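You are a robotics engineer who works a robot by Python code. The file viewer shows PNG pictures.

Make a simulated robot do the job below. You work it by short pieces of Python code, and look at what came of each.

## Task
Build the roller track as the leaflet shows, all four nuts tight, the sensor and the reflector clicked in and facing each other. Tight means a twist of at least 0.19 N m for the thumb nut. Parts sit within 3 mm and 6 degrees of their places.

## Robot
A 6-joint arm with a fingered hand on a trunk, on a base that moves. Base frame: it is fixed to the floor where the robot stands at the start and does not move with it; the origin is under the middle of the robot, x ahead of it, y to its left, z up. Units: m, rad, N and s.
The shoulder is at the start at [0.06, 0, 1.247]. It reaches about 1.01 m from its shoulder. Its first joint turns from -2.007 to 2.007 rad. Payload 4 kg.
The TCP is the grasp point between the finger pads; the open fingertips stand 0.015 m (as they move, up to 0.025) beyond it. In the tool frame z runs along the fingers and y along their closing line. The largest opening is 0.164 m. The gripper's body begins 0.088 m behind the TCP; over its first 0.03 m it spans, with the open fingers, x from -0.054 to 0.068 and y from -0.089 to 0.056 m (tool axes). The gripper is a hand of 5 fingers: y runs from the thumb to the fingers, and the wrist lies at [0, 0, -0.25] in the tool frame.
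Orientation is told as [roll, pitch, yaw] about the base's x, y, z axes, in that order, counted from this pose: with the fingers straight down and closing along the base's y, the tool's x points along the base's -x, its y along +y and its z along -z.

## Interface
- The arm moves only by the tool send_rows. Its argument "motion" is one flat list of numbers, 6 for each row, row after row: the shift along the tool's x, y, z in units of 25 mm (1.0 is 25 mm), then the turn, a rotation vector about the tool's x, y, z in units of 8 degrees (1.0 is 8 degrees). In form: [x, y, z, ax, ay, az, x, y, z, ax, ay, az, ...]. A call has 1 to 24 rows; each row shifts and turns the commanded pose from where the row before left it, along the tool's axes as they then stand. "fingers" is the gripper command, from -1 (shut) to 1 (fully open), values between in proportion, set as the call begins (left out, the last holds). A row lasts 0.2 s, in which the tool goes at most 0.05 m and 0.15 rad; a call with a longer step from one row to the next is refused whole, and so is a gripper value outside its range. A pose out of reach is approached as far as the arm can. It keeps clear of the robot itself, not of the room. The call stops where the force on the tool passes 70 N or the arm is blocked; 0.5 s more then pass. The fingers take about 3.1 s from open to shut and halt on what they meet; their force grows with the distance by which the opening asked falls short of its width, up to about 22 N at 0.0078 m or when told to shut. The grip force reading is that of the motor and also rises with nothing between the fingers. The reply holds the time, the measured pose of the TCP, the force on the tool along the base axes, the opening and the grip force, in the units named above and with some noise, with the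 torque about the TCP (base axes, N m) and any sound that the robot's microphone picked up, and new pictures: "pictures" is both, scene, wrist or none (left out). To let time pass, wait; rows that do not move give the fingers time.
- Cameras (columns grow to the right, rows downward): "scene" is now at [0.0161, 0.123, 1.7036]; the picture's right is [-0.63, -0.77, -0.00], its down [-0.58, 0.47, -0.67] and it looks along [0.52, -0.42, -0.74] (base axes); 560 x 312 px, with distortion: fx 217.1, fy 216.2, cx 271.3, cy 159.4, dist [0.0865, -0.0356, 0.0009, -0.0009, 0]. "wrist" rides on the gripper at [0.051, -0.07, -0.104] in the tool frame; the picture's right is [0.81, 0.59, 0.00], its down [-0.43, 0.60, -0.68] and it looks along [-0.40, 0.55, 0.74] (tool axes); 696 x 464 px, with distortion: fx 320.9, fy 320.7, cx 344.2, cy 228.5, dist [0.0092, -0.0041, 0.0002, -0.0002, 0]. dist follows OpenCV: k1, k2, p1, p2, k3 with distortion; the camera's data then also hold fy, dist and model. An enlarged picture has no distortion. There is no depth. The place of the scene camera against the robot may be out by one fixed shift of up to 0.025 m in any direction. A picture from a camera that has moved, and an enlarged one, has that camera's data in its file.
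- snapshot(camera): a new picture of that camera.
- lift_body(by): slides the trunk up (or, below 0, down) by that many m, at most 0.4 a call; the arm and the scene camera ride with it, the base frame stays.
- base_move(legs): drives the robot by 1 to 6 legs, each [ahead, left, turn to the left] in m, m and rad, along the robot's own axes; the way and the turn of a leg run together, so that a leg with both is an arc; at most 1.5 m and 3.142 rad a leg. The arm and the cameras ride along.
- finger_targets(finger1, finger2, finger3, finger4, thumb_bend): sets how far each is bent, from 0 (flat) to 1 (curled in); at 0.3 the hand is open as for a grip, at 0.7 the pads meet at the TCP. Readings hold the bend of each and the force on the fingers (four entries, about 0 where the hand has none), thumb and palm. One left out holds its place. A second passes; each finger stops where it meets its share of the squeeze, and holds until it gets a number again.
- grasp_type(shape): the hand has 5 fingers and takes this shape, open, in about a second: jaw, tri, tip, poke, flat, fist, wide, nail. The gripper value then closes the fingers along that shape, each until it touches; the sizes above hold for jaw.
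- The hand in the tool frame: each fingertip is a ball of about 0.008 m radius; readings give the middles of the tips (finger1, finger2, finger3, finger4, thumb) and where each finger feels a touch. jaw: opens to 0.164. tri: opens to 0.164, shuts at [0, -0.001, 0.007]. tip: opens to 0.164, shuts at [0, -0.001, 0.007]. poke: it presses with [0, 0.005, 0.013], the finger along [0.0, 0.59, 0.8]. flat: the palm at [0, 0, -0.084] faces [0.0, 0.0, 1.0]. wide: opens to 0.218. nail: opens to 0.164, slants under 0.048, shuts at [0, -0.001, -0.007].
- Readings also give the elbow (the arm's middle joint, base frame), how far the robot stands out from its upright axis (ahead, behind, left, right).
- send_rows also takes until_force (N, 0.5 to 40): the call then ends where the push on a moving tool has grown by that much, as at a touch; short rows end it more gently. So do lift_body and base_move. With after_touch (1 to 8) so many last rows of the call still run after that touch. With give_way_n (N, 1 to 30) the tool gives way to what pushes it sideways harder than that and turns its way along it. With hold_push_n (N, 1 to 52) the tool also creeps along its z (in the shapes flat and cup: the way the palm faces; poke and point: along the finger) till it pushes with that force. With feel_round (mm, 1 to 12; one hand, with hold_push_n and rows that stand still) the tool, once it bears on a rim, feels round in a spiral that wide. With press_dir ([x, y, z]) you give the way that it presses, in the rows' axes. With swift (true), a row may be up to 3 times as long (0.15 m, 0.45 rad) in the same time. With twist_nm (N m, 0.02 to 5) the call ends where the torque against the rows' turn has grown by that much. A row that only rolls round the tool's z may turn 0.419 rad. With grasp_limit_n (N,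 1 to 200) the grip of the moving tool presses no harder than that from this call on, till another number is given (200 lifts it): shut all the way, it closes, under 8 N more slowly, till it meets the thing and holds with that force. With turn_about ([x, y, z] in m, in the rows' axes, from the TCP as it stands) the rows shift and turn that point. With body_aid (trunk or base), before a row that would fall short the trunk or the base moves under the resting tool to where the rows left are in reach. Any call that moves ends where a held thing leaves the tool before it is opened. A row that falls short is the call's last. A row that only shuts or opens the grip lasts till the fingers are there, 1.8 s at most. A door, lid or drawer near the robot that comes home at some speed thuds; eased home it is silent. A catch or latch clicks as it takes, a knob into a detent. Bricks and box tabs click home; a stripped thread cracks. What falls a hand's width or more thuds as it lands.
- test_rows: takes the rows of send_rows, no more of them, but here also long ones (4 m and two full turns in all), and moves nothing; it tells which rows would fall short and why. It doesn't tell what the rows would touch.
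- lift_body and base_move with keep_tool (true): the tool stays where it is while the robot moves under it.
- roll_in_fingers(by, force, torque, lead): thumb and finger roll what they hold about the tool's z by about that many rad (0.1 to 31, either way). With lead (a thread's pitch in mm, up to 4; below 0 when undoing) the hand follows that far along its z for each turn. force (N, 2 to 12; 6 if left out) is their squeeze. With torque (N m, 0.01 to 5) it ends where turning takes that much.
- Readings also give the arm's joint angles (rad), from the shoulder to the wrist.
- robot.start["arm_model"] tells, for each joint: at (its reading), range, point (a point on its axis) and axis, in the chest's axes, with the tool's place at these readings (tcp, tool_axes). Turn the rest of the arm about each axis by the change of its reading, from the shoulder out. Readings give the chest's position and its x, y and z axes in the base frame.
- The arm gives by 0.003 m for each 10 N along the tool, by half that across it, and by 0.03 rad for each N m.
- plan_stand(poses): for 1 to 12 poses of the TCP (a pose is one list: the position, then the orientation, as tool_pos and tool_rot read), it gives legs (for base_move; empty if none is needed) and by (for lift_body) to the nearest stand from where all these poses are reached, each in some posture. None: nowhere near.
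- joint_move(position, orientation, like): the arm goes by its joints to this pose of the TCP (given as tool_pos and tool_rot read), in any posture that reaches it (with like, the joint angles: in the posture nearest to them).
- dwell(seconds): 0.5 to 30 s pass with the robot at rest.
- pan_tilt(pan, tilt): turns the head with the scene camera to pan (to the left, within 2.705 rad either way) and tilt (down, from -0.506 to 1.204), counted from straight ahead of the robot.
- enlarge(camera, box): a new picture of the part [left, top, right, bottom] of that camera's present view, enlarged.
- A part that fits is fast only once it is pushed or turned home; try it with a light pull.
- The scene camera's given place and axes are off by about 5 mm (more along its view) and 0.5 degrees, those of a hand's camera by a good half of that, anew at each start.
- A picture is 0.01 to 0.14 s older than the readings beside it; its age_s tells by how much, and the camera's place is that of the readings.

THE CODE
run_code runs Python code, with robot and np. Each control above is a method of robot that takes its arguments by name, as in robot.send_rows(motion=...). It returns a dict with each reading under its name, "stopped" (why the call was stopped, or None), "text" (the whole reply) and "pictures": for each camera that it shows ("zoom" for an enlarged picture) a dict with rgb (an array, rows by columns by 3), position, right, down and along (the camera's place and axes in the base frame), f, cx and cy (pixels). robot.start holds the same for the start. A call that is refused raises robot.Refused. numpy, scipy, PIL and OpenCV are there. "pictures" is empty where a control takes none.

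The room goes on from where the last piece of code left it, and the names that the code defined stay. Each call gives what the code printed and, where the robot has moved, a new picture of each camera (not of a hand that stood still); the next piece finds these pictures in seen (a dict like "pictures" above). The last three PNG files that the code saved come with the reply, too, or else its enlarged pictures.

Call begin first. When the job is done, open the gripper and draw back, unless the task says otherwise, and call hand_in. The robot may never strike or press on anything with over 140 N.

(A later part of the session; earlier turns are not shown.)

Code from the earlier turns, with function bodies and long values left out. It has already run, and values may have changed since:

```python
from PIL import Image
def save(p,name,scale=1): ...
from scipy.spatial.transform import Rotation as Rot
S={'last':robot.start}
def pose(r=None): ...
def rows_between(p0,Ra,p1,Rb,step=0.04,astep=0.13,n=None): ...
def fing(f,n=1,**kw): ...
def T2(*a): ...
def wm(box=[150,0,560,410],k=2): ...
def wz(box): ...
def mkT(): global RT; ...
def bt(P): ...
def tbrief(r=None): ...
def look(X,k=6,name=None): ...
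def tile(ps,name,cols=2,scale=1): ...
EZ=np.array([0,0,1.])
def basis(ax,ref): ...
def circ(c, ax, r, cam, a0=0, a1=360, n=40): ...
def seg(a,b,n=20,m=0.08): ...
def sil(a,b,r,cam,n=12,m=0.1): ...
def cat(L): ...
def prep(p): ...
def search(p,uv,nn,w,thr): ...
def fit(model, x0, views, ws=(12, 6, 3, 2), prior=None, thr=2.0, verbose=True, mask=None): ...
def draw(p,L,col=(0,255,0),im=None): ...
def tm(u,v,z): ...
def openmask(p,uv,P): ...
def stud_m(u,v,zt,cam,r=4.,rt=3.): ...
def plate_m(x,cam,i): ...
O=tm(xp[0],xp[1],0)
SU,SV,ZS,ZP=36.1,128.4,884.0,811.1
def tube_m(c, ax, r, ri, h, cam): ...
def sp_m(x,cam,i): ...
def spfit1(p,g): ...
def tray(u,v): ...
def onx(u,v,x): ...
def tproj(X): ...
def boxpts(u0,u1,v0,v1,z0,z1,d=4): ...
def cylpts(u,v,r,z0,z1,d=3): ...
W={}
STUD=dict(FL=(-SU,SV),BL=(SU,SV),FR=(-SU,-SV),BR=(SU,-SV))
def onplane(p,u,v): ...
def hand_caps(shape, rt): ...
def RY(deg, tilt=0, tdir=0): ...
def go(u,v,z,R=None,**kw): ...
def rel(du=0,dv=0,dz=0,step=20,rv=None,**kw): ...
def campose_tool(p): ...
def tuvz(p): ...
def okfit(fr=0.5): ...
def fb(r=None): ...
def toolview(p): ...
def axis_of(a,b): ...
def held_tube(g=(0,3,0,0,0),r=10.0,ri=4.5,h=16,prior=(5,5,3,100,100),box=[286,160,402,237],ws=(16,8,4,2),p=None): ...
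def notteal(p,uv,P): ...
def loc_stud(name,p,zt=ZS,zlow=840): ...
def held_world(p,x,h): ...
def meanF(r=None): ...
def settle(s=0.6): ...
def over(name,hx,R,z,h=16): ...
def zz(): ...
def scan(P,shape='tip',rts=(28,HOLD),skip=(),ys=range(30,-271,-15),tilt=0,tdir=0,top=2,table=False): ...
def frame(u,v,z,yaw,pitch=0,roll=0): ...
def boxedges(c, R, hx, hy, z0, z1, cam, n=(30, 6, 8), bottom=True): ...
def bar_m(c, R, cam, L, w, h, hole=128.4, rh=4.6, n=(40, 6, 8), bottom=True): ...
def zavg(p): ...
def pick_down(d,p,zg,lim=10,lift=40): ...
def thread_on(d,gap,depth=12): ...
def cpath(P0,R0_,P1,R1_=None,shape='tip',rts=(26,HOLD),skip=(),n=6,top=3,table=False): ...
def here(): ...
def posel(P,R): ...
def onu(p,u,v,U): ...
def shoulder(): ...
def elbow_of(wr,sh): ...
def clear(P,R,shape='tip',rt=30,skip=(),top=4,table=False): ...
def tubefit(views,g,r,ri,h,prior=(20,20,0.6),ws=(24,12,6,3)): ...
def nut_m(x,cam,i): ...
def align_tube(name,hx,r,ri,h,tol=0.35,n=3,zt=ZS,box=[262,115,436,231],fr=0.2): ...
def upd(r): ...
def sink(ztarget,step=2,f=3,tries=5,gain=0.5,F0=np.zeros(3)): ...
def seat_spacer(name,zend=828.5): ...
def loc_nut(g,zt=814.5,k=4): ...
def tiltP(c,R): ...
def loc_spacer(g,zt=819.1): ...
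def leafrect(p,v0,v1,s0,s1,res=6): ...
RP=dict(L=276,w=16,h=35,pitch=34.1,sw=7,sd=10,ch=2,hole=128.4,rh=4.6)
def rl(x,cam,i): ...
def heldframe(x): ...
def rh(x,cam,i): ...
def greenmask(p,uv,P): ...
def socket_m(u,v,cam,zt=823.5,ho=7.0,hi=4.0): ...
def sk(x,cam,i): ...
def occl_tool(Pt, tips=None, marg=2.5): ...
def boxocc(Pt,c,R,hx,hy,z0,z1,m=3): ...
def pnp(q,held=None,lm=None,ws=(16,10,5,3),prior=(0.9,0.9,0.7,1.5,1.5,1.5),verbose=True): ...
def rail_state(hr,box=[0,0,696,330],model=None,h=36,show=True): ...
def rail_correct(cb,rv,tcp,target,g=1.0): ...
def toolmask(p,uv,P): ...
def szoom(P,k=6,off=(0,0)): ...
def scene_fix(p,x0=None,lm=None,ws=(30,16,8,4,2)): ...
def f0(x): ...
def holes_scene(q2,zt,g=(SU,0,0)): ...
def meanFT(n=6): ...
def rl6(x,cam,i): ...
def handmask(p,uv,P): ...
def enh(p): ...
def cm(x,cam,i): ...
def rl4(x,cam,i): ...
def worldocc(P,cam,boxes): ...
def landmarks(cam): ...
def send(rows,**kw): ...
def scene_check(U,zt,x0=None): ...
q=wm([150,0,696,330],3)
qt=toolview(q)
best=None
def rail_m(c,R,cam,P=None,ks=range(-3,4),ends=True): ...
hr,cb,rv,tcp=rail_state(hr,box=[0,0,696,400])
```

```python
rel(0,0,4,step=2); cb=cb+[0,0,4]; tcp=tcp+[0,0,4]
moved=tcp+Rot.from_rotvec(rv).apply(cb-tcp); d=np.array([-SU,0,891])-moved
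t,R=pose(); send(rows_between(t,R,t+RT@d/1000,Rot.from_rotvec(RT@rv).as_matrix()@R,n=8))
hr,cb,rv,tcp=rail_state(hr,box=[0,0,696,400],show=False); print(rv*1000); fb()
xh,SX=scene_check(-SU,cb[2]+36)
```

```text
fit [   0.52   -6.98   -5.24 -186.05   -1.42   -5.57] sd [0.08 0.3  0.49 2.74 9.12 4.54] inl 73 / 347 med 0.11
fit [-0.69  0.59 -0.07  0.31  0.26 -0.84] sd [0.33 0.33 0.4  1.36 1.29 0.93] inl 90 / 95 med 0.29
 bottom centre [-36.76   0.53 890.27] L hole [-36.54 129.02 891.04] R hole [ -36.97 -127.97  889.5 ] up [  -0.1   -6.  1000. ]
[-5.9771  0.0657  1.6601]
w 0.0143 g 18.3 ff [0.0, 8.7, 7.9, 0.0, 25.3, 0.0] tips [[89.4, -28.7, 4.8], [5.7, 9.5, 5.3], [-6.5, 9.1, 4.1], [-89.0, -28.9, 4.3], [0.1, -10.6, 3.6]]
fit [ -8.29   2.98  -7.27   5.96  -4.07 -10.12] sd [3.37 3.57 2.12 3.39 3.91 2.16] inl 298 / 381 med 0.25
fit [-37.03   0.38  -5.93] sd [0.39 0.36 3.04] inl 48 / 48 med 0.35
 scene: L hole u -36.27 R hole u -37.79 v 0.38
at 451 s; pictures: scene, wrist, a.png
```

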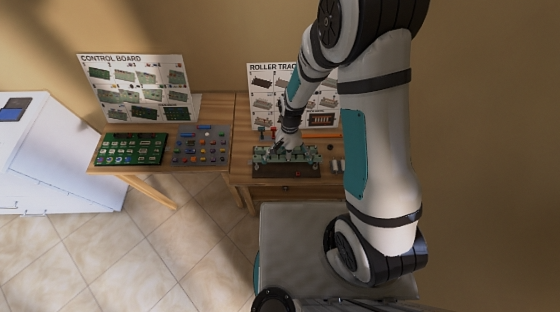

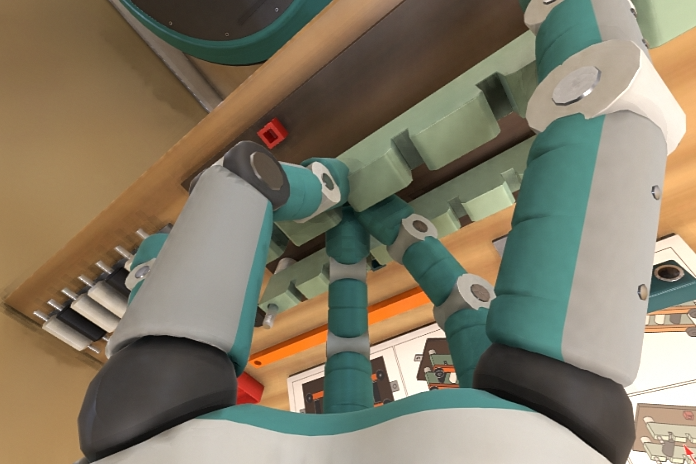

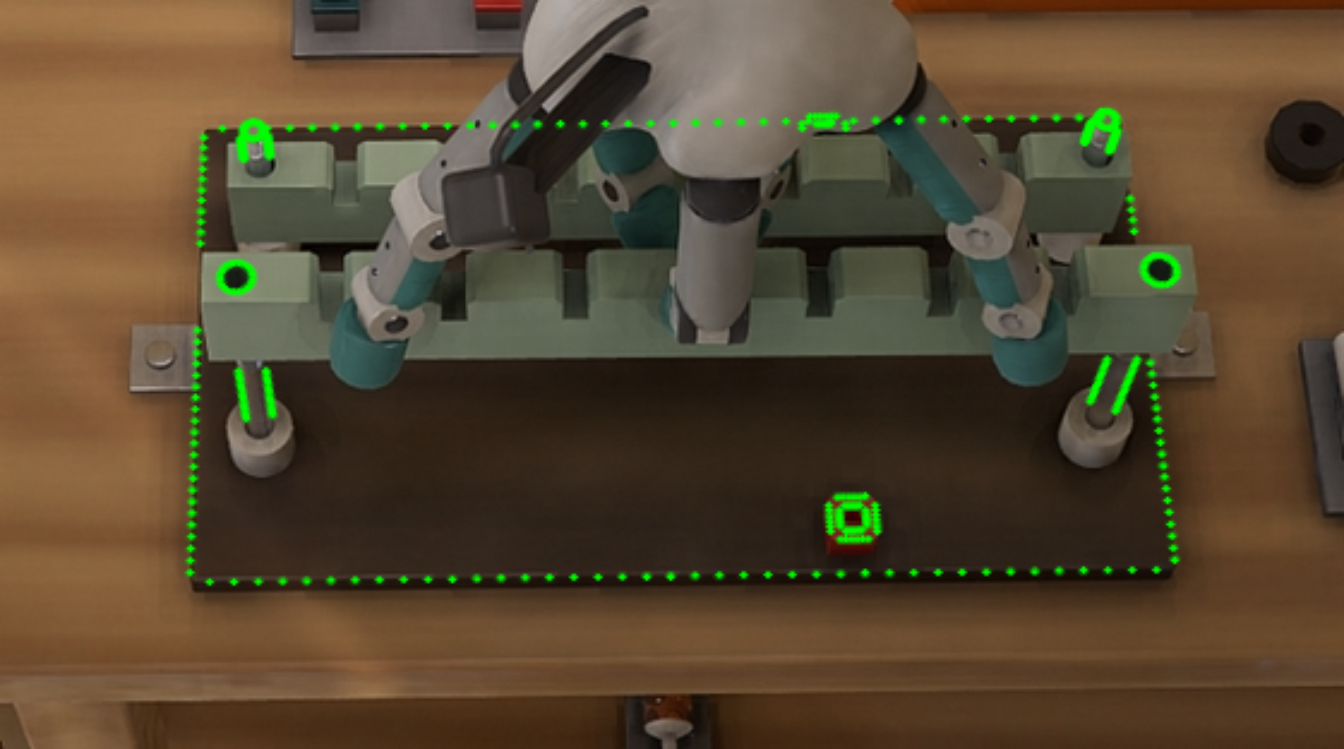

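```python
rel(0.7,-0.4,-3.3)
for k in range(3):
    hr,cb,rv,tcp=rail_state(hr,box=[0,0,696,400],show=False)
    e=np.array([-SU-cb[0],-cb[1]])
    if np.linalg.norm(e)<0.55: break
    rel(e[0]*0.8,e[1]*0.8,0)
print(e,rv*1000)
Fa,Ta=meanFT(3); z0=zz()
r=rel(0,0,-11,step=1.2,until_force=2.2); F,T=meanFT(3); print(zz()-z0,F-Fa,T-Ta)
hr,cb,rv,tcp=rail_state(hr,box=[0,0,696,400],show=False); fb()
p=szoom([-SU,0,870]); save(p,'a.png',2)
```

```text
fit [   0.52   -6.98   -5.23 -186.24   -1.18   -5.7 ] sd [0.08 0.3  0.49 2.7  9.21 4.58] inl 73 / 347 med 0.11
fit [-1.08 -0.01 -0.34 -0.14  0.71 -0.03] sd [0.3  0.32 0.18 1.29 1.23 0.8 ] inl 92 / 97 med 0.26
 bottom centre [-35.75  -0.29 887.3 ] L hole [-35.38 128.21 887.94] R hole [ -36.12 -128.79  886.65] up [   0.8   -5.1 1000. ]
[-0.3493  0.2915] [-5.0495 -0.8369  2.8788]
-11.299999999999955 [-0.0975  0.0744  0.0567] [-0.0154  0.0108 -0.0133]
fit [   0.52   -6.97   -5.21 -186.72   -0.36   -6.23] sd [0.09 0.3  0.5  2.65 9.85 4.61] inl 76 / 347 med 0.11
fit [-0.4  -0.19 -0.06  0.02 -0.24 -1.2 ] sd [0.27 0.3  0.16 1.29 1.25 0.74] inl 84 / 90 med 0.39
 bottom centre [-35.85   0.02 876.29] L hole [-35.68 128.52 877.18] R hole [ -36.03 -128.47  875.4 ] up [   0.6   -6.9 1000. ]
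w 0.0143 g 18.5 ff [0.0, 8.8, 7.9, 0.0, 25.2, 0.1] tips [[89.4, -28.7, 4.8], [5.7, 9.5, 5.3], [-6.5, 9.1, 4.1], [-89.0, -28.9, 4.3], [0.1, -10.6, 3.6]]
at 458 s; pictures: scene, wrist, a.png
```

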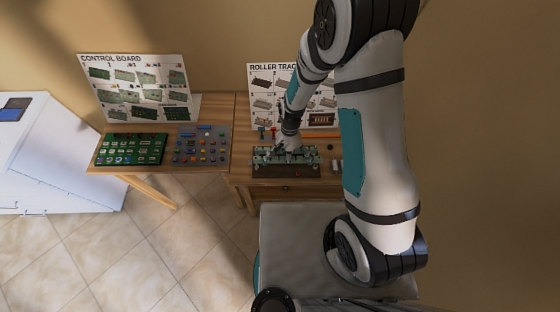

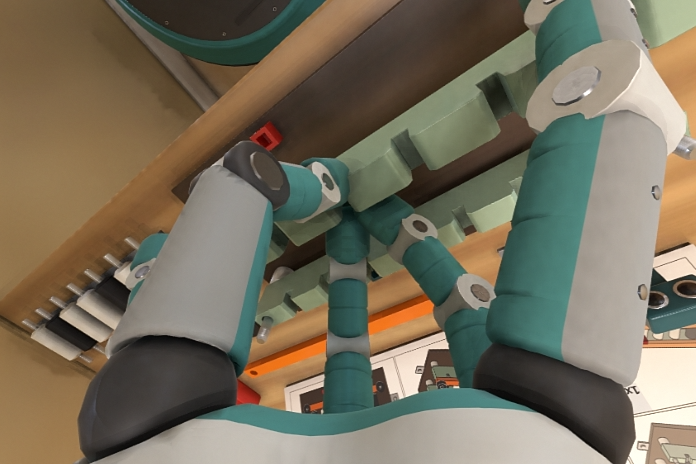

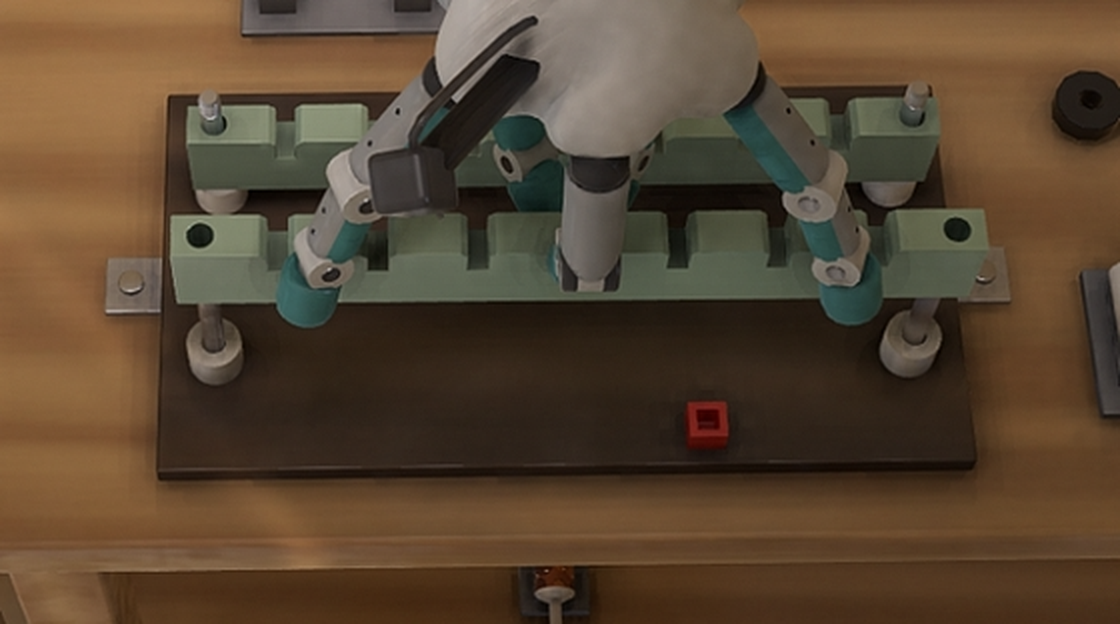

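```python
zend=zz()-(cb[2]-827.3); print(zend)
ok=sink(zend,step=3,f=4,F0=Fa); print(ok)
hr,cb,rv,tcp=rail_state(hr,box=[0,0,696,400],show=False); fb()
p=szoom([-SU,0,850]); save(p,'a.png',2)
```

```text
857.4097320780817
  STOP: stopped in row 17: the force on the tool changed by as much 
  z 857.1 F [0.33 0.21 0.87]
True
fit [   0.6    -6.99   -5.05 -190.42   -6.79   -7.2 ] sd [0.09 0.32 0.5  3.01 8.83 4.47] inl 72 / 347 med 0.13
fit [-1.27  0.22  0.    0.1   0.59 -0.42] sd [0.3  0.89 0.7  1.5  1.45 1.29] inl 14 / 14 med 0.14
 bottom centre [-36.43  -0.36 828.41] L hole [-36.43 128.14 828.46] R hole [ -36.44 -128.86  828.36] up [  -3.    -0.4 1000. ]
w 0.0144 g 17.6 ff [0.0, 8.8, 8.6, 0.0, 25.9, 0.0] tips [[89.4, -28.7, 4.8], [5.7, 9.5, 5.3], [-6.5, 9.1, 4.1], [-89.0, -28.9, 4.3], [0.1, -10.6, 3.6]]
at 464 s; pictures: scene, wrist, a.png
```

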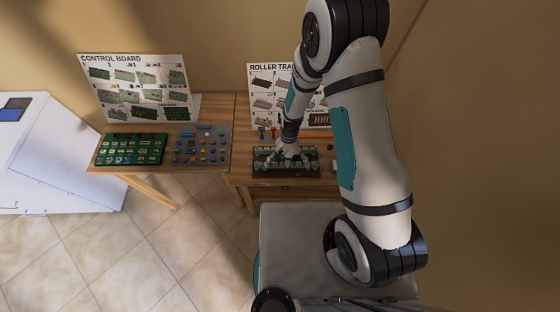

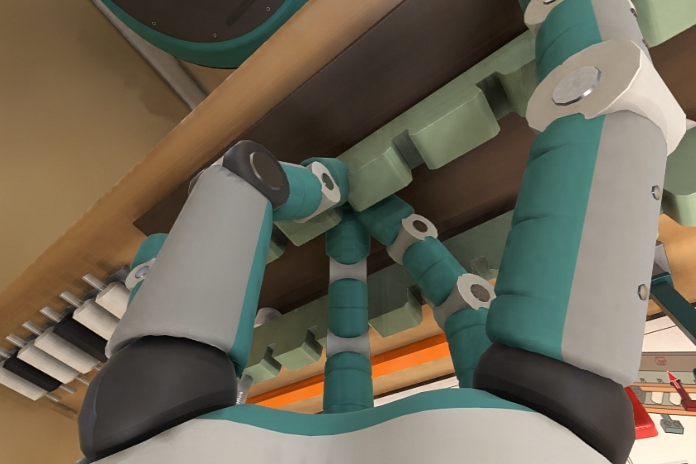

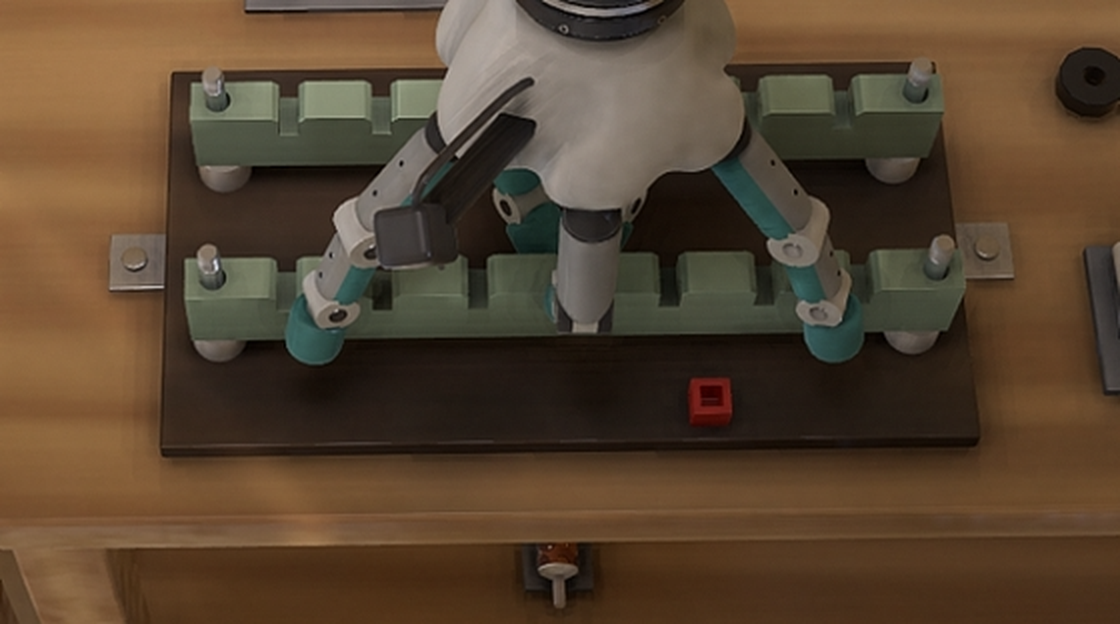

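```python
fing(-0.55); rel(0,0,70,step=8); 
W['railF']=boxpts(-SU-8,-SU+8,-138.5,138.5,827,863,3); S['boxes'].append(((-SU-10,-140,825),(-SU+10,140,865))); S['zlow'].update(FL=866,FR=866)
go(-20,-100,950,RY(-80)); fing(0.7); go(-10,-240,930,RY(-70)); settle()
E1=wm([190,0,560,300],3)
go(-60,-330,930,RY(-50)); settle()
E2=wm([150,0,560,300],3)
save(E1,'a.png'); save(E2,'b.png')
```

```text
at 475 s; pictures: scene, wrist, a.png, b.png
```

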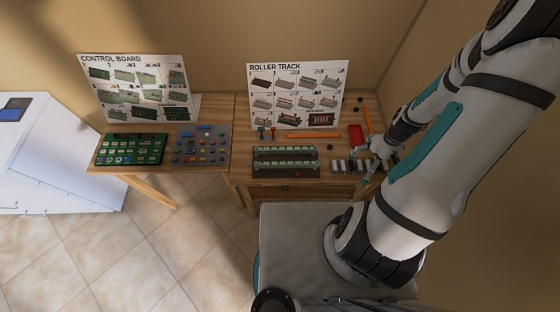

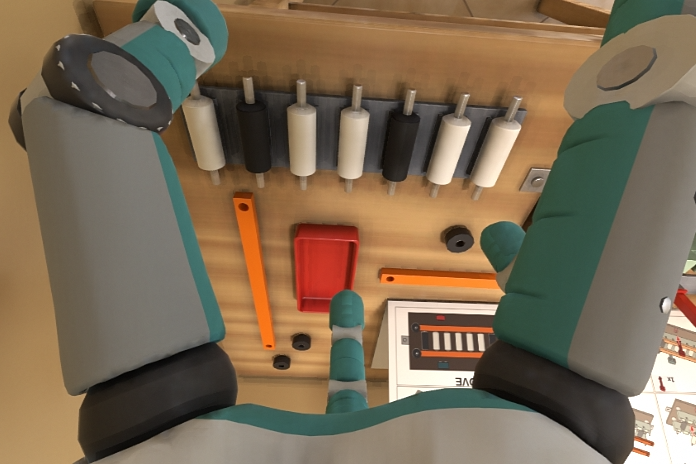

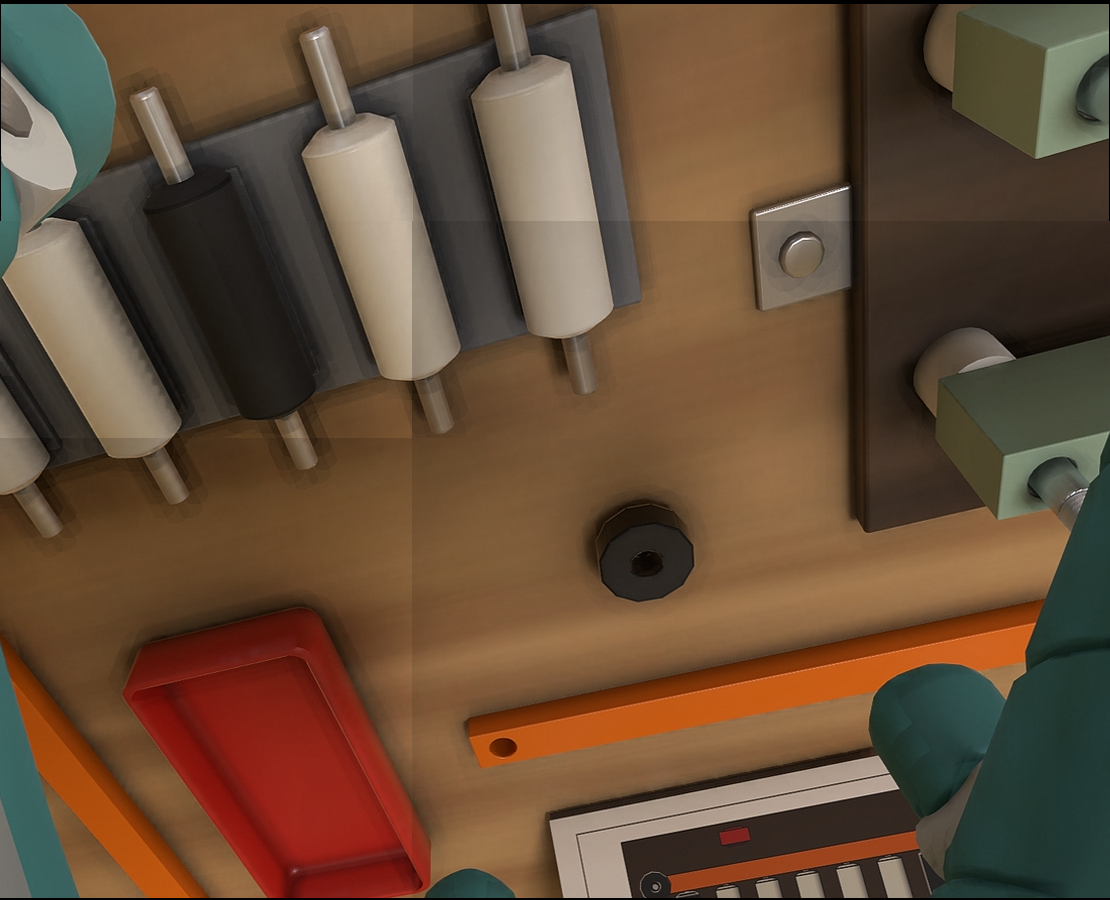

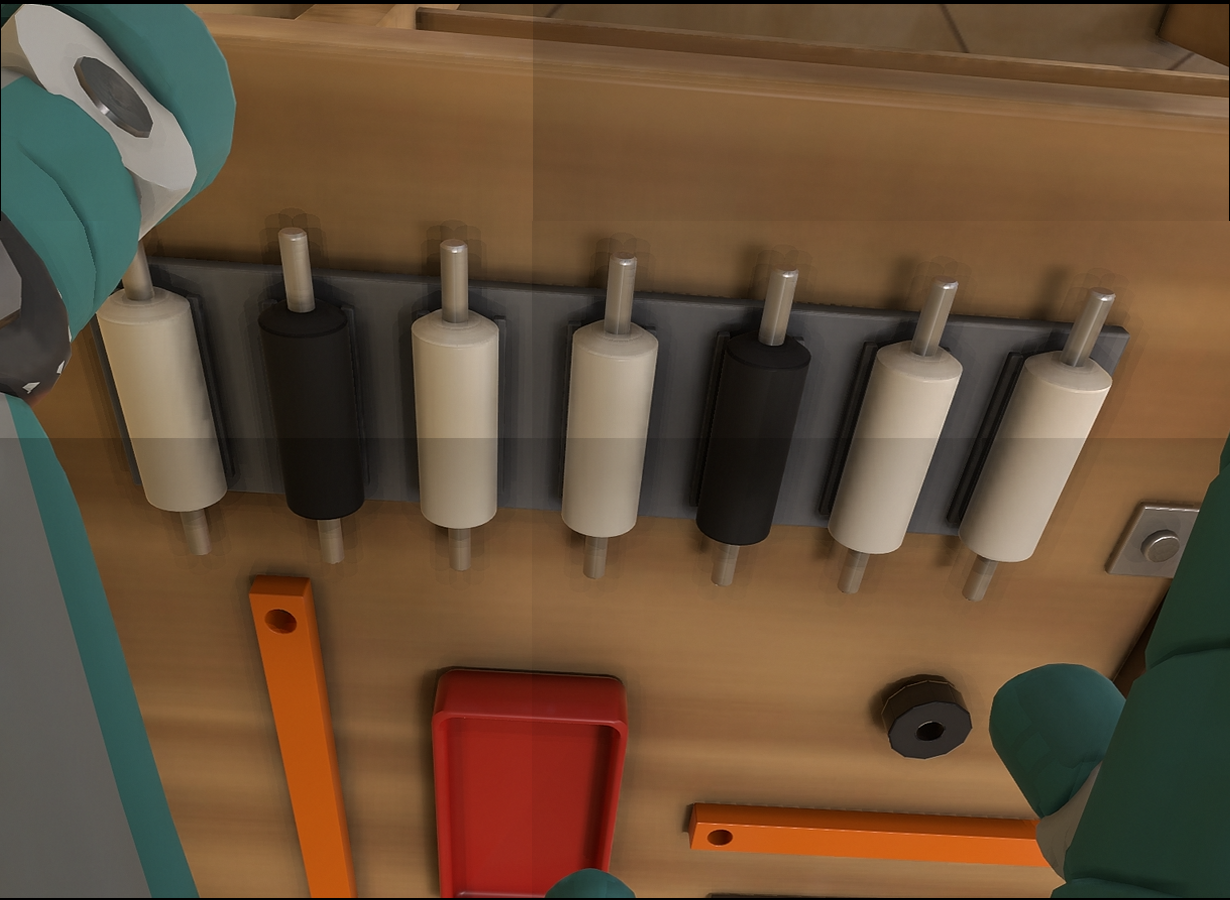

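```python
def roller_m(c,ax,cam,r=10.,lb=50.,ra=3.,lt=88.,la=27.5):
    ax=np.array(ax,float); ax=ax/np.linalg.norm(ax); f=lambda s: c+ax*s/1000
    L=sil(f(-lb/2),f(lb/2),r/1000,cam,16,0.05)
    for s in(1,-1):
        L+=sil(f(s*(la+4)),f(s*(lt/2-1)),ra/1000,cam,8,0.05)
        facing=(cam-f(s*lb/2))@ax*s>0
        L.append(circ(f(s*lb/2),ax,r/1000,cam,-75,75,14))
        L.append(circ(f(s*lt/2),ax,ra/1000,cam,*((115,245) if facing else (-65,65)),7))
    return L
def ax_uv(yaw,pitch=0): return RT@np.array([np.cos(yaw/1000),np.sin(yaw/1000),pitch/1000])
a=[T2((E1,*p1),(E2,*p2)) for p1,p2 in[((584,388),(974,594)),((441,428),(848,587)),((316,34),(947,284)),((146,95),(787,272))]]
for X_,r_ in a: print(bt(X_)*1000,r_)
```

```text
[  11.6316 -216.7142  819.9826] [0.35 0.35]
[  12.1566 -252.728   819.7257] [0.43 0.43]
[ -72.1868 -252.1066  819.6763] [0.07 0.07]
[ -72.0411 -288.1602  819.4224] [0.11 0.11]
at 475 s; pictures: none, as the robot has not moved
```

```python
def rack(x,cam,i):
    L=[]
    for k in range(7): L+=roller_m(tm(x[0],x[1]-k*x[2],x[3]),ax_uv(x[4]),cam,*x[5:9])
    return L
xk=fit(rack,[-30,-216.5,36,818.5,0,10,50,3,87],[E1,E2],ws=(12,8,5,3,2),prior=[2,2,0.5,2,10,1,3,0.5,3],mask=notteal,thr=1.5)
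Image.fromarray(draw(E2,rack(xk,E2['position'],0))[150:650]).save('a.png')
```

```text
fit [ -30.14 -216.69   36.    819.15    0.58   10.03   48.41    3.     84.98] sd [0.06 0.04 0.01 0.09 0.82 0.03 0.1  0.03 0.18] inl 854 / 1484 med 0.36
at 475 s; pictures: a.png
```

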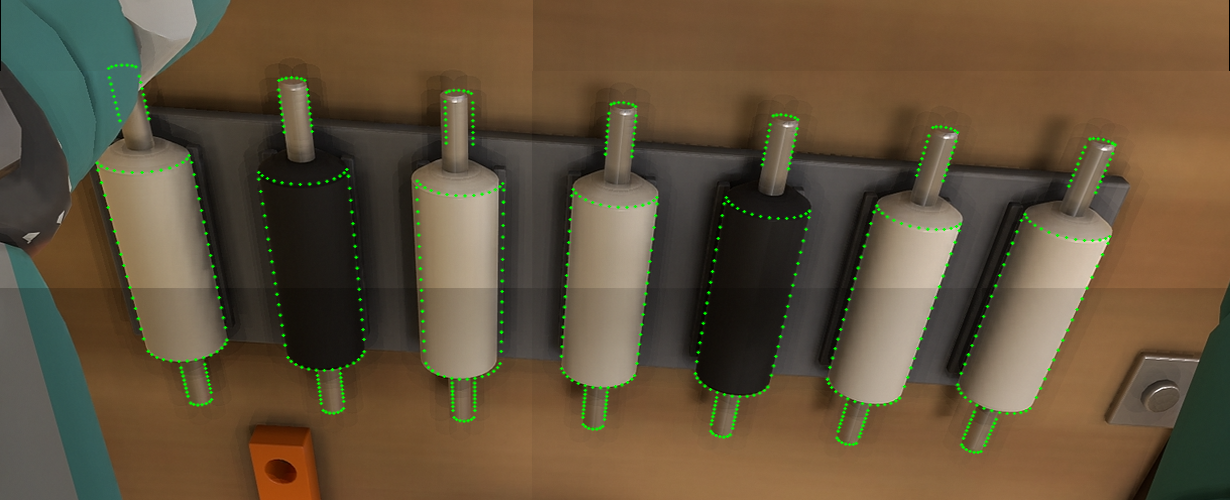

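```python
print('tray',[np.round(bt(T2((E1,*a),(E2,*b))[0])*1000) for a,b in[((128,692),(436,718)),((330,650),(625,724)),((425,888),(607,900))]],'nut1',bt(T2((E1,647,563),(E2,930,730))[0])*1000)
del W['rollers']
RV=[-216.7-36*k for k in range(7)]
def rollerpts(u,v,z):
    a=np.linspace(0,2*np.pi,20,endpoint=False)
    return np.array([[u+s,v+r*np.cos(t),z+r*np.sin(t)] for t in a for s,r in [(s,10) for s in np.linspace(-24,24,13)]+[(s,3) for s in(-42,-36,-30,30,36,42)]])
for k in range(7): W['r%d'%k]=rollerpts(-30.1,RV[k],819.1)
RS=tuple('r%d'%k for k in range(7)); HR2=[95,17,17,95,15]
for k in range(7):
    for y in(0,-180): print('pick',k,y,cpath([-30.1,RV[k],826],RY(y),[-30.1,RV[k],870],None,'tip',(20,HR2),skip=RS,top=2))
for j in range(-3,4):
    for y in(0,-180): print('slot',j,y,cpath([0,34*j,863],RY(y),[0,34*j,910],None,'tip',(20,HR2),top=2))
```

```text
tray [array([  69., -369.,  823.]), array([  79., -309.,  812.]), array([ 173., -308.,  825.])] nut1 [  69.6546 -209.7456  815.996 ]
pick 0 0 [(15.0, 'nut1', 'f4.2'), (27.0, 'railF', 'f2.0')]
pick 0 -180 [(1.4, 'nut1', 'f1.2'), (12.0, 'railF', 'f5.0')]
pick 1 0 [(10.8, 'tray', 'f4.2'), (43.2, 'bar1', 'f4.2')]
pick 1 -180 [(-3.8, 'nut1', 'f1.2'), (42.3, 'bar1', 'f1.2')]
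pick 2 0 [(-4.8, 'tray', 'f4.2'), (59.8, 'bar1', 'f4.2')]
pick 2 -180 [(26.9, 'nut1', 'f1.2'), (37.9, 'tray', 'f1.2')]
pick 3 0 [(-4.4, 'tray', 'f4.2'), (43.9, 'bar2', 'f4.2')]
pick 3 -180 [(2.6, 'tray', 'f1.2'), (43.2, 'bar1', 'f1.2')]
pick 4 0 [(8.7, 'tray', 'f4.2'), (11.3, 'bar2', 'f4.2')]
pick 4 -180 [(-4.9, 'tray', 'f1.2'), (46.5, 'bar2', 'f2.1')]
pick 5 0 [(-0.3, 'bar2', 'f4.2'), (7.3, 'wallR', 'cam')]
pick 5 -180 [(-4.5, 'tray', 'f1.2'), (33.0, 'bar2', 'f1.2')]
pick 6 0 [(-28.7, 'wallR', 'cam'), (29.5, 'bar2', 'f4.2')]
pick 6 -180 [(1.0, 'bar2', 'f1.2'), (13.0, 'wallR', 'f2.0')]
slot -3 0 [(4.7, 'railB', 'f3.2'), (4.7, 'railF', 'f2.2')]
slot -3 -180 [(-0.0, 'studBR', 'f2.1'), (-0.0, 'studFR', 'f3.1')]
slot -2 0 [(4.7, 'railB', 'f3.2'), (4.7, 'railF', 'f2.2')]
slot -2 -180 [(4.7, 'railB', 'f2.2'), (4.7, 'railF', 'f3.2')]
slot -1 0 [(4.7, 'railB', 'f3.2'), (4.7, 'railF', 'f2.2')]
slot -1 -180 [(4.7, 'railB', 'f2.2'), (4.7, 'railF', 'f3.2')]
slot 0 0 [(4.7, 'railB', 'f3.2'), (4.7, 'railF', 'f2.2')]
slot 0 -180 [(-0.8, 'reflector', 'f1.2'), (4.7, 'railB', 'f2.2')]
slot 1 0 [(4.7, 'railB', 'f3.2'), (4.7, 'railF', 'f2.2')]
slot 1 -180 [(-0.6, 'reflector', 'f1.2'), (4.7, 'railB', 'f2.2')]
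slot 2 0 [(1.5, 'reflector', 'f4.2'), (4.7, 'railB', 'f3.2')]
slot 2 -180 [(-4.9, 'sensor', 'f1.2'), (4.7, 'railB', 'f2.2')]
slot 3 0 [(-1.2, 'reflector', 'f4.2'), (-0.0, 'studBL', 'f3.1')]
slot 3 -180 [(4.7, 'railB', 'f2.2'), (4.7, 'railF', 'f3.2')]
at 475 s; pictures: none, as the robot has not moved
```

```python
RR=dict(r=10.03,lb=48.4,ra=3.0,lt=85.)
def loc_roller(v0,u0=-30.1,z0=819.1):
    p=look(tm(u0,v0,z0),3)
    m=lambda x,cam,i: roller_m(tm(x[0],x[1],x[2]),ax_uv(x[3]),cam,**RR)
    s=fit(m,[u0,v0,z0,0],[p],ws=(14,8,5,3),prior=(3,3,0.6,15),mask=handmask,thr=1.2)
    return s,p,draw(p,m(s,p['position'],0))
def pinch_mid():
    t=np.array(S['last']['fingertips'])*1000; return 0.5*(t[4,1]+0.5*(t[1,1]+t[2,1])), 0.5*(t[1,1]+t[2,1])-t[4,1]
go(-30,-289,930,RY(-110)); go(-30,-289,930,RY(-180)); fing(-0.5); fing(-0.68); 
go(-30.1,RV[2],852,RY(-180),step=0.015); settle(1.0); fb(); print(pinch_mid())
s,p,im=loc_roller(RV[2]); print(tuvz(p),here()); Image.fromarray(im).save('a.png')
```

```text
w 0.026 g 0.0 ff [0.1, 0.0, 0.0, 0.0, 0.1, 0.0] tips [[112.5, -36.5, -10.3], [12.1, 17.1, 7.0], [-13.4, 17.3, 7.3], [-110.4, -34.7, -8.7], [-0.2, -20.8, 6.1]]
(np.float64(-1.799999999999999), np.float64(38.0))
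fit [ -28.31 -288.15  819.05   -2.84] sd [0.12 0.29 0.5  3.51] inl 51 / 106 med 0.27
[ -28.8964 -286.616   852.7068] [ -29.0328 -288.0818  851.7   ]
at 486 s; pictures: scene, wrist, a.png
```

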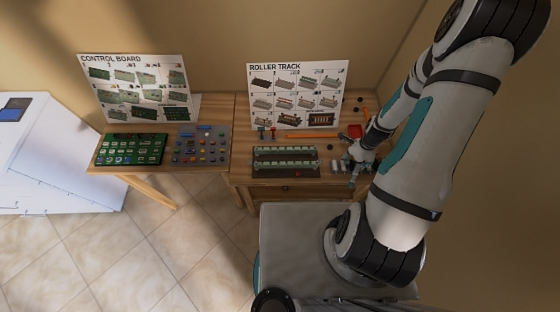

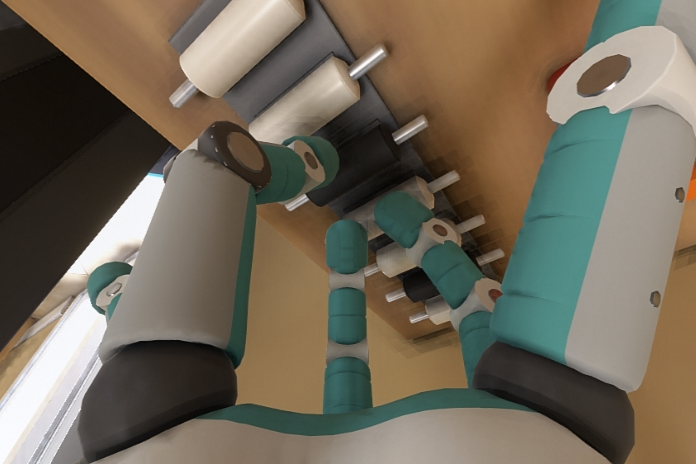

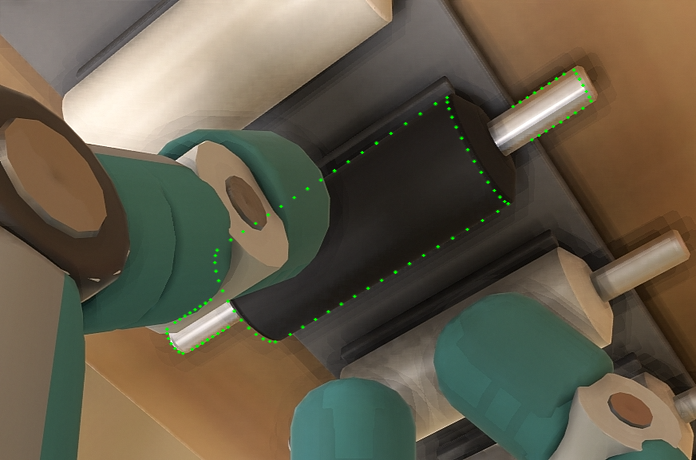

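```python
fing(-0.73); settle(1.0); mid,span=pinch_mid(); print(mid,span); fb()
s,p,im=loc_roller(s[1],s[0]); R=RT.T@pose()[1]
tgt=np.array([s[0],s[1],0])-R@[0,mid,0]; cur=tuvz(p); d=tgt[:2]-cur[:2]; print(d)
rel(d[0],d[1],838-zavg(p),step=6); r=rel(0,0,-12.4,step=1.5,until_force=5); settle(); tbrief(); print(meanF()); fb(); print(S['last'].get('touch'))
p=wz([230,100,462,255]); save(p,'a.png')
```

```text
-2.0999999999999996 34.0
w 0.0228 g 0.1 ff [0.0, 0.1, 0.0, 0.1, 0.0, 0.1] tips [[110.3, -36.3, -9.7], [10.6, 14.6, 5.8], [-11.4, 15.2, 6.5], [-110.3, -34.5, -6.3], [-0.5, -19.1, 6.9]]
fit [ -28.33 -288.16  819.05   -2.85] sd [0.11 0.28 0.49 3.63] inl 51 / 106 med 0.26
[ 0.5589 -3.6425]
t 491.9 uvz [ -28.  -291.9  825.8] rot [-0.001, 0.002, 2.963] F [-0.6, 0.4, 4.6] T [-0.08, 0.05, -0.02] w 0.022 g 0.0
[-0.8042  0.4791  4.82  ]
w 0.022 g 0.0 ff [0.0, 2.4, 2.9, 0.1, 0.6, 0.0] tips [[110.3, -36.3, -9.7], [10.6, 14.6, 5.8], [-11.0, 15.0, 6.8], [-110.3, -34.5, -6.3], [0.4, -18.7, 5.7]]
[None, [0.0157, 0.0226, 0.004], [-0.0153, 0.0227, 0.0041], None, [0.0005, -0.0278, 0.0058]]
at 492 s; pictures: scene, wrist, a.png
```

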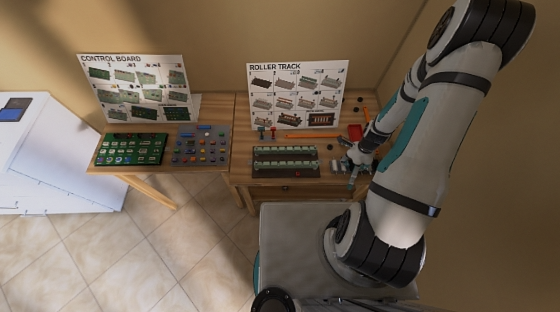

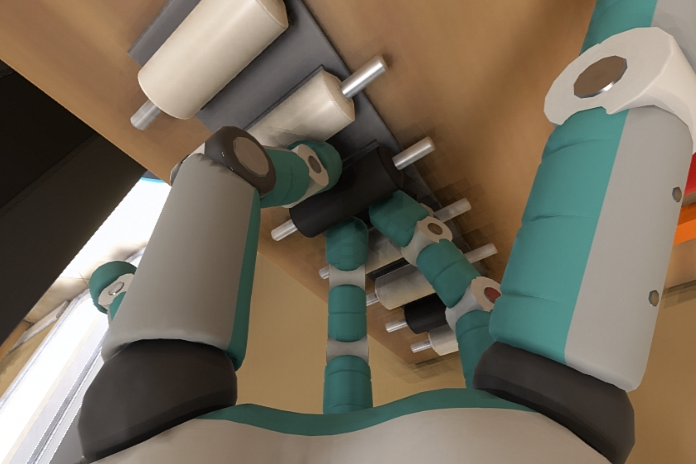

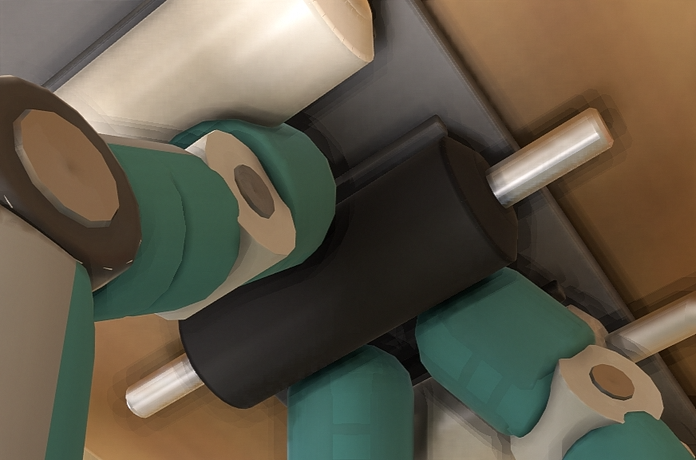

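```python
def rollh(x,cam,i): return roller_m(np.array(x[:3])/1000,[1,x[3]/1000,x[4]/1000],cam,**RR)
def held_roller(g=(0,-2,6.5,0,0),p=None):
    p=p or wz([240,110,460,257]); qt=toolview(p)
    x=fit(rollh,g,[qt],ws=(16,10,6,3,2),prior=(3,3,2,40,40),mask=toolmask,thr=1.2)
    return x,p,draw(qt,rollh(x,qt['position'],0))
fing(-1,grasp_limit_n=9); send([[0]*6]*2); fb(); print(meanF())
rel(0,0,14,step=3); rel(0,0,30,step=10); settle(); fb(); print(meanF())
hx,p,im=held_roller(); Image.fromarray(im).save('a.png')
```

```text
w 0.0218 g 8.7 ff [0.0, 4.2, 5.2, 0.0, 6.9, 0.0] tips [[101.4, -33.4, -0.5], [9.8, 14.5, 6.1], [-9.6, 13.8, 5.4], [-99.8, -33.2, 0.0], [1.1, -17.6, 5.4]]
[-0.3495 -0.0914  1.83  ]
w 0.0215 g 9.1 ff [0.0, 3.2, 3.8, 0.0, 7.2, 0.1] tips [[99.9, -31.8, 0.2], [9.4, 13.5, 4.2], [-10.2, 12.1, 5.8], [-96.2, -30.6, 2.9], [-0.3, -16.9, 6.7]]
[-0.084   0.2493 -0.53  ]
fit [ -0.03  -2.56   6.61  -0.67 -28.7 ] sd [0.15 0.26 0.4  4.13 6.03] inl 50 / 106 med 0.2
at 496 s; pictures: scene, wrist, a.png
```

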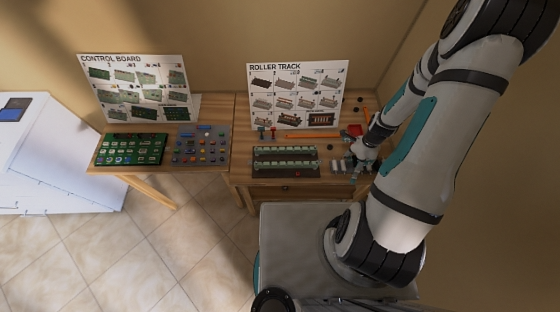

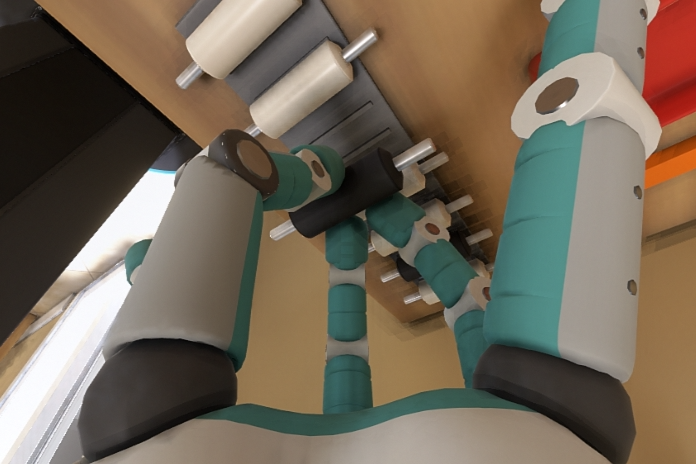

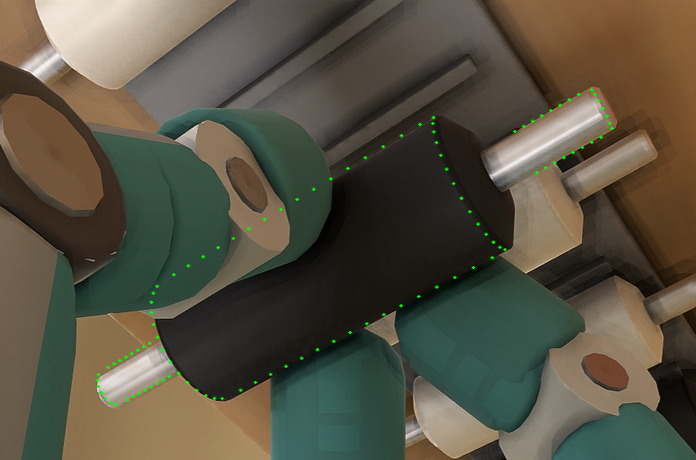

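```python
del W['r2']
def rails_lm(cam):
    L=[]; l=bt(cam)*1000
    for U in(SU,-SU):
        c,R=frame(U,0,863.4,1570.796); Li=rail_m(c,R,cam,ends=False); P,T=cat(Li)
        Pl=(P-O)@RT*1000; keep=np.ones(len(P),bool)
        if abs(l[0]-U)<14: keep&=Pl[:,2]>863
        keep&=Pl[:,2]>840
        keep&=~worldocc(P,cam,[((-U-9,-140,825),(-U+9,140,864))]+S.get('rboxes',[]))
        L.append((P[keep],T[keep]))
    for n,(u,v) in STUD.items(): L+=[circ(tm(u,v,ZS),EZ,0.003,cam,n=20)]+sil(tm(u,v,S['zlow'][n]),tm(u,v,ZS-2),0.004,cam,10)
    return L
S['rboxes']=[]
def roller_state(hx,show=True):
    settle(0.8); q=wm([200,30,530,300],3); 
    hx,_,im=held_roller(hx,q)
    ax=np.array([1,hx[3]/1000,hx[4]/1000]); ax/=np.linalg.norm(ax); e1,e2=basis(ax,np.array([0,1.,0]))
    q2=pnp(q,(hx[:3],np.stack([ax,e1,e2],1),43,9,-9,9),lm=rails_lm,ws=(12,8,5,3))
    t,R=campose_tool(q2); c=bt(t+R@hx[:3]/1000)*1000; a=RT.T@R@ax; a*=np.sign(a[0])
    rv=np.cross(a,[1,0,0]); print(' roller at',np.round(c,2),'axis',np.round(a*1000,1))
    if show: Image.fromarray(draw(q2,q2['lm'],(255,255,0),im)).save('a.png')
    return hx,c,rv,bt(t)*1000
def roller_over(hx,yaw,v,z):
    R=RY(yaw); off=RT.T@R@hx[:3]; return go(-off[0],v-off[1],z-off[2],R,step=0.03)
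rel(0,0,932-zz()); roller_over(hx,-180,102,925); roller_over(hx,-180,102,890)
hx,c,rv,tcp=roller_state(hx)
```

```text
fit [  0.34  -2.92   6.99 -19.   -24.07] sd [0.15 0.24 0.39 3.67 5.54] inl 55 / 106 med 0.16
fit [-1.11  0.74  0.03  0.24  0.37  0.1 ] sd [0.23 0.29 0.6  1.45 1.43 0.93] inl 50 / 83 med 0.45
 roller at [ -2.38 102.18 890.62] axis [999.5  23.5  23. ]
at 503 s; pictures: scene, wrist, a.png
```

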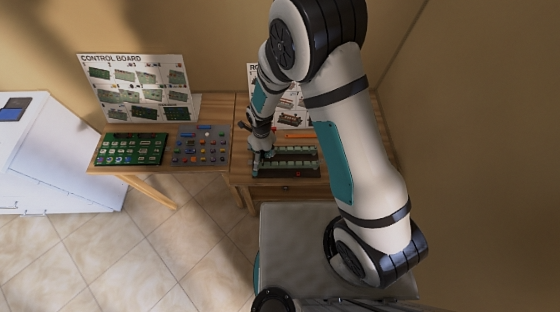

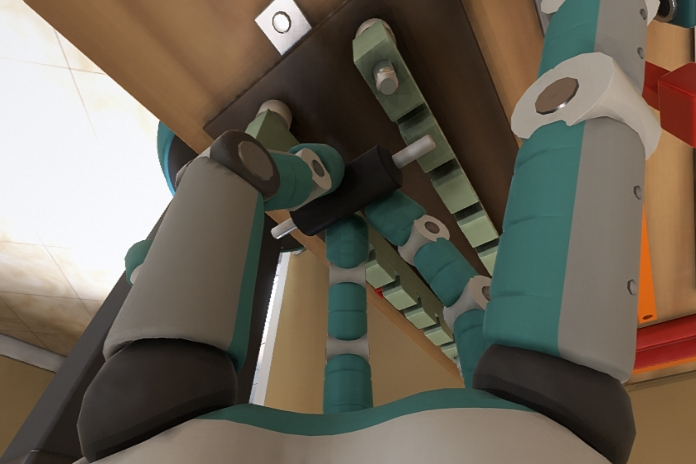

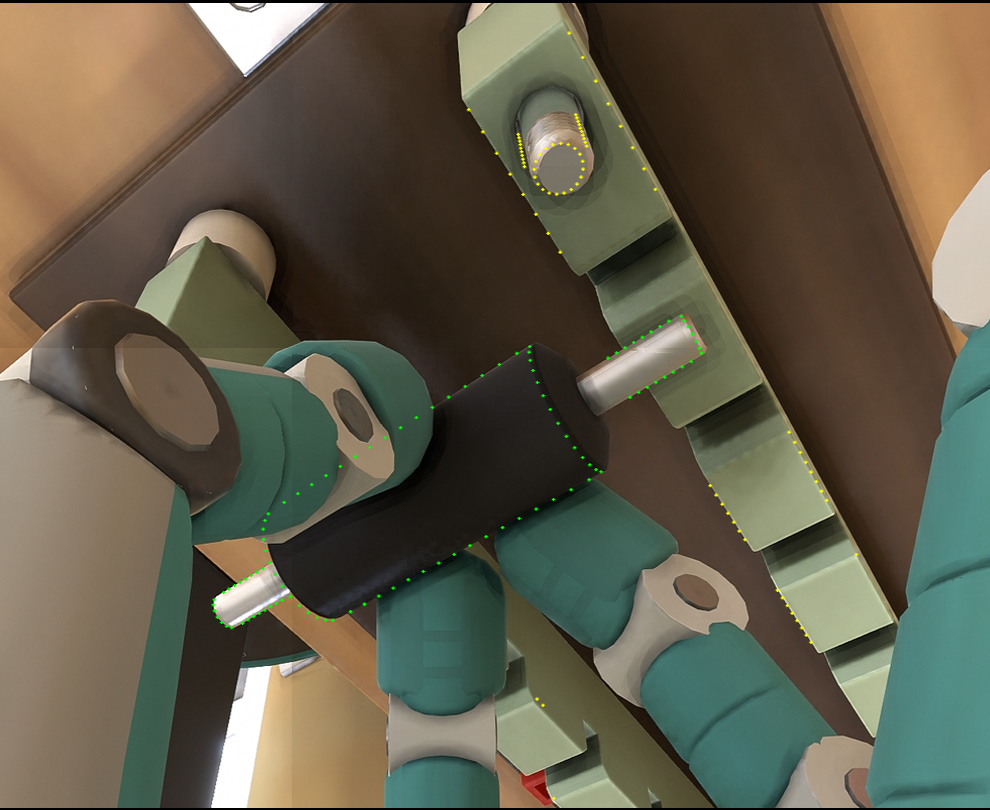

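```python
rails_lm0=rails_lm
def rails_lm(cam):
    L=rails_lm0(cam); l=bt(cam)*1000
    for U in(SU,-SU):
        for k in range(-3,4):
            t=np.sign(l[1]-34*k); steep=(l[2]-863)>abs(l[1]-34*k)*1.15; flat_=(l[2]-863)<abs(l[1]-34*k)*0.85
            if not(steep or flat_): continue
            dv,dz=(3.7,-2) if steep else (5.7,0)
            P,T=seg(tm(U-8,34*k+t*dv,863.4+dz),tm(U+8,34*k+t*dv,863.4+dz),8,0.1)
            keep=~worldocc(P,cam,S['rboxes']); L.append((P[keep],T[keep]))
    return L
def put_roller(hx,j,c,rv,tcp,zrel=857):
    v=34*j
    rail_correct(c,rv,tcp,[0,v,873])
    for k in range(3):
        hx,c,rv,tcp=roller_state(hx)
        if abs(c[0])<0.7 and abs(c[1]-v)<0.8 and np.linalg.norm(rv)<0.02: break
        rail_correct(c,rv*0.7,tcp,[c[0]*0.15,v+(c[1]-v)*0.15,872])
    assert abs(c[0])<1.3 and abs(c[1]-v)<1.5
    r=rel(-c[0]*0.5,(v-c[1])*0.5,zrel-c[2],step=2,until_force=3); settle(); print(meanF())
    hx,c,rv,tcp=roller_state(hx); fb()
    return hx,c
hx,c=put_roller(hx,3,c,rv,tcp)
```

```text
fit [  0.2   -2.94   7.14  -2.81 -29.84] sd [0.15 0.25 0.4  4.   6.08] inl 51 / 106 med 0.25
fit [-0.05  1.55 -0.21  0.54 -0.54  1.64] sd [0.22 0.23 0.49 1.45 1.4  0.99] inl 61 / 110 med 0.74
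 roller at [  0.19 102.48 871.99] axis [999.8 -17.5   6.1]
[ 0.1593  0.0176 -0.3   ]
fit [  0.13  -2.77   7.8   -4.63 -34.68] sd [0.14 0.26 0.4  4.66 6.37] inl 46 / 106 med 0.33
fit [ 0.14  1.27 -0.07  0.32 -0.27  0.43] sd [0.21 0.22 0.44 1.46 1.41 1.18] inl 60 / 85 med 0.32
 roller at [  0.43 102.16 856.36] axis [999.9 -14.9   8.3]
w 0.0194 g 8.9 ff [0.0, 3.7, 4.4, 0.0, 8.2, 0.1] tips [[99.9, -31.8, 0.2], [9.6, 12.8, 5.6], [-9.6, 13.0, 5.1], [-96.2, -30.6, 2.9], [-0.3, -16.9, 6.7]]
at 508 s; pictures: scene, wrist, a.png
```

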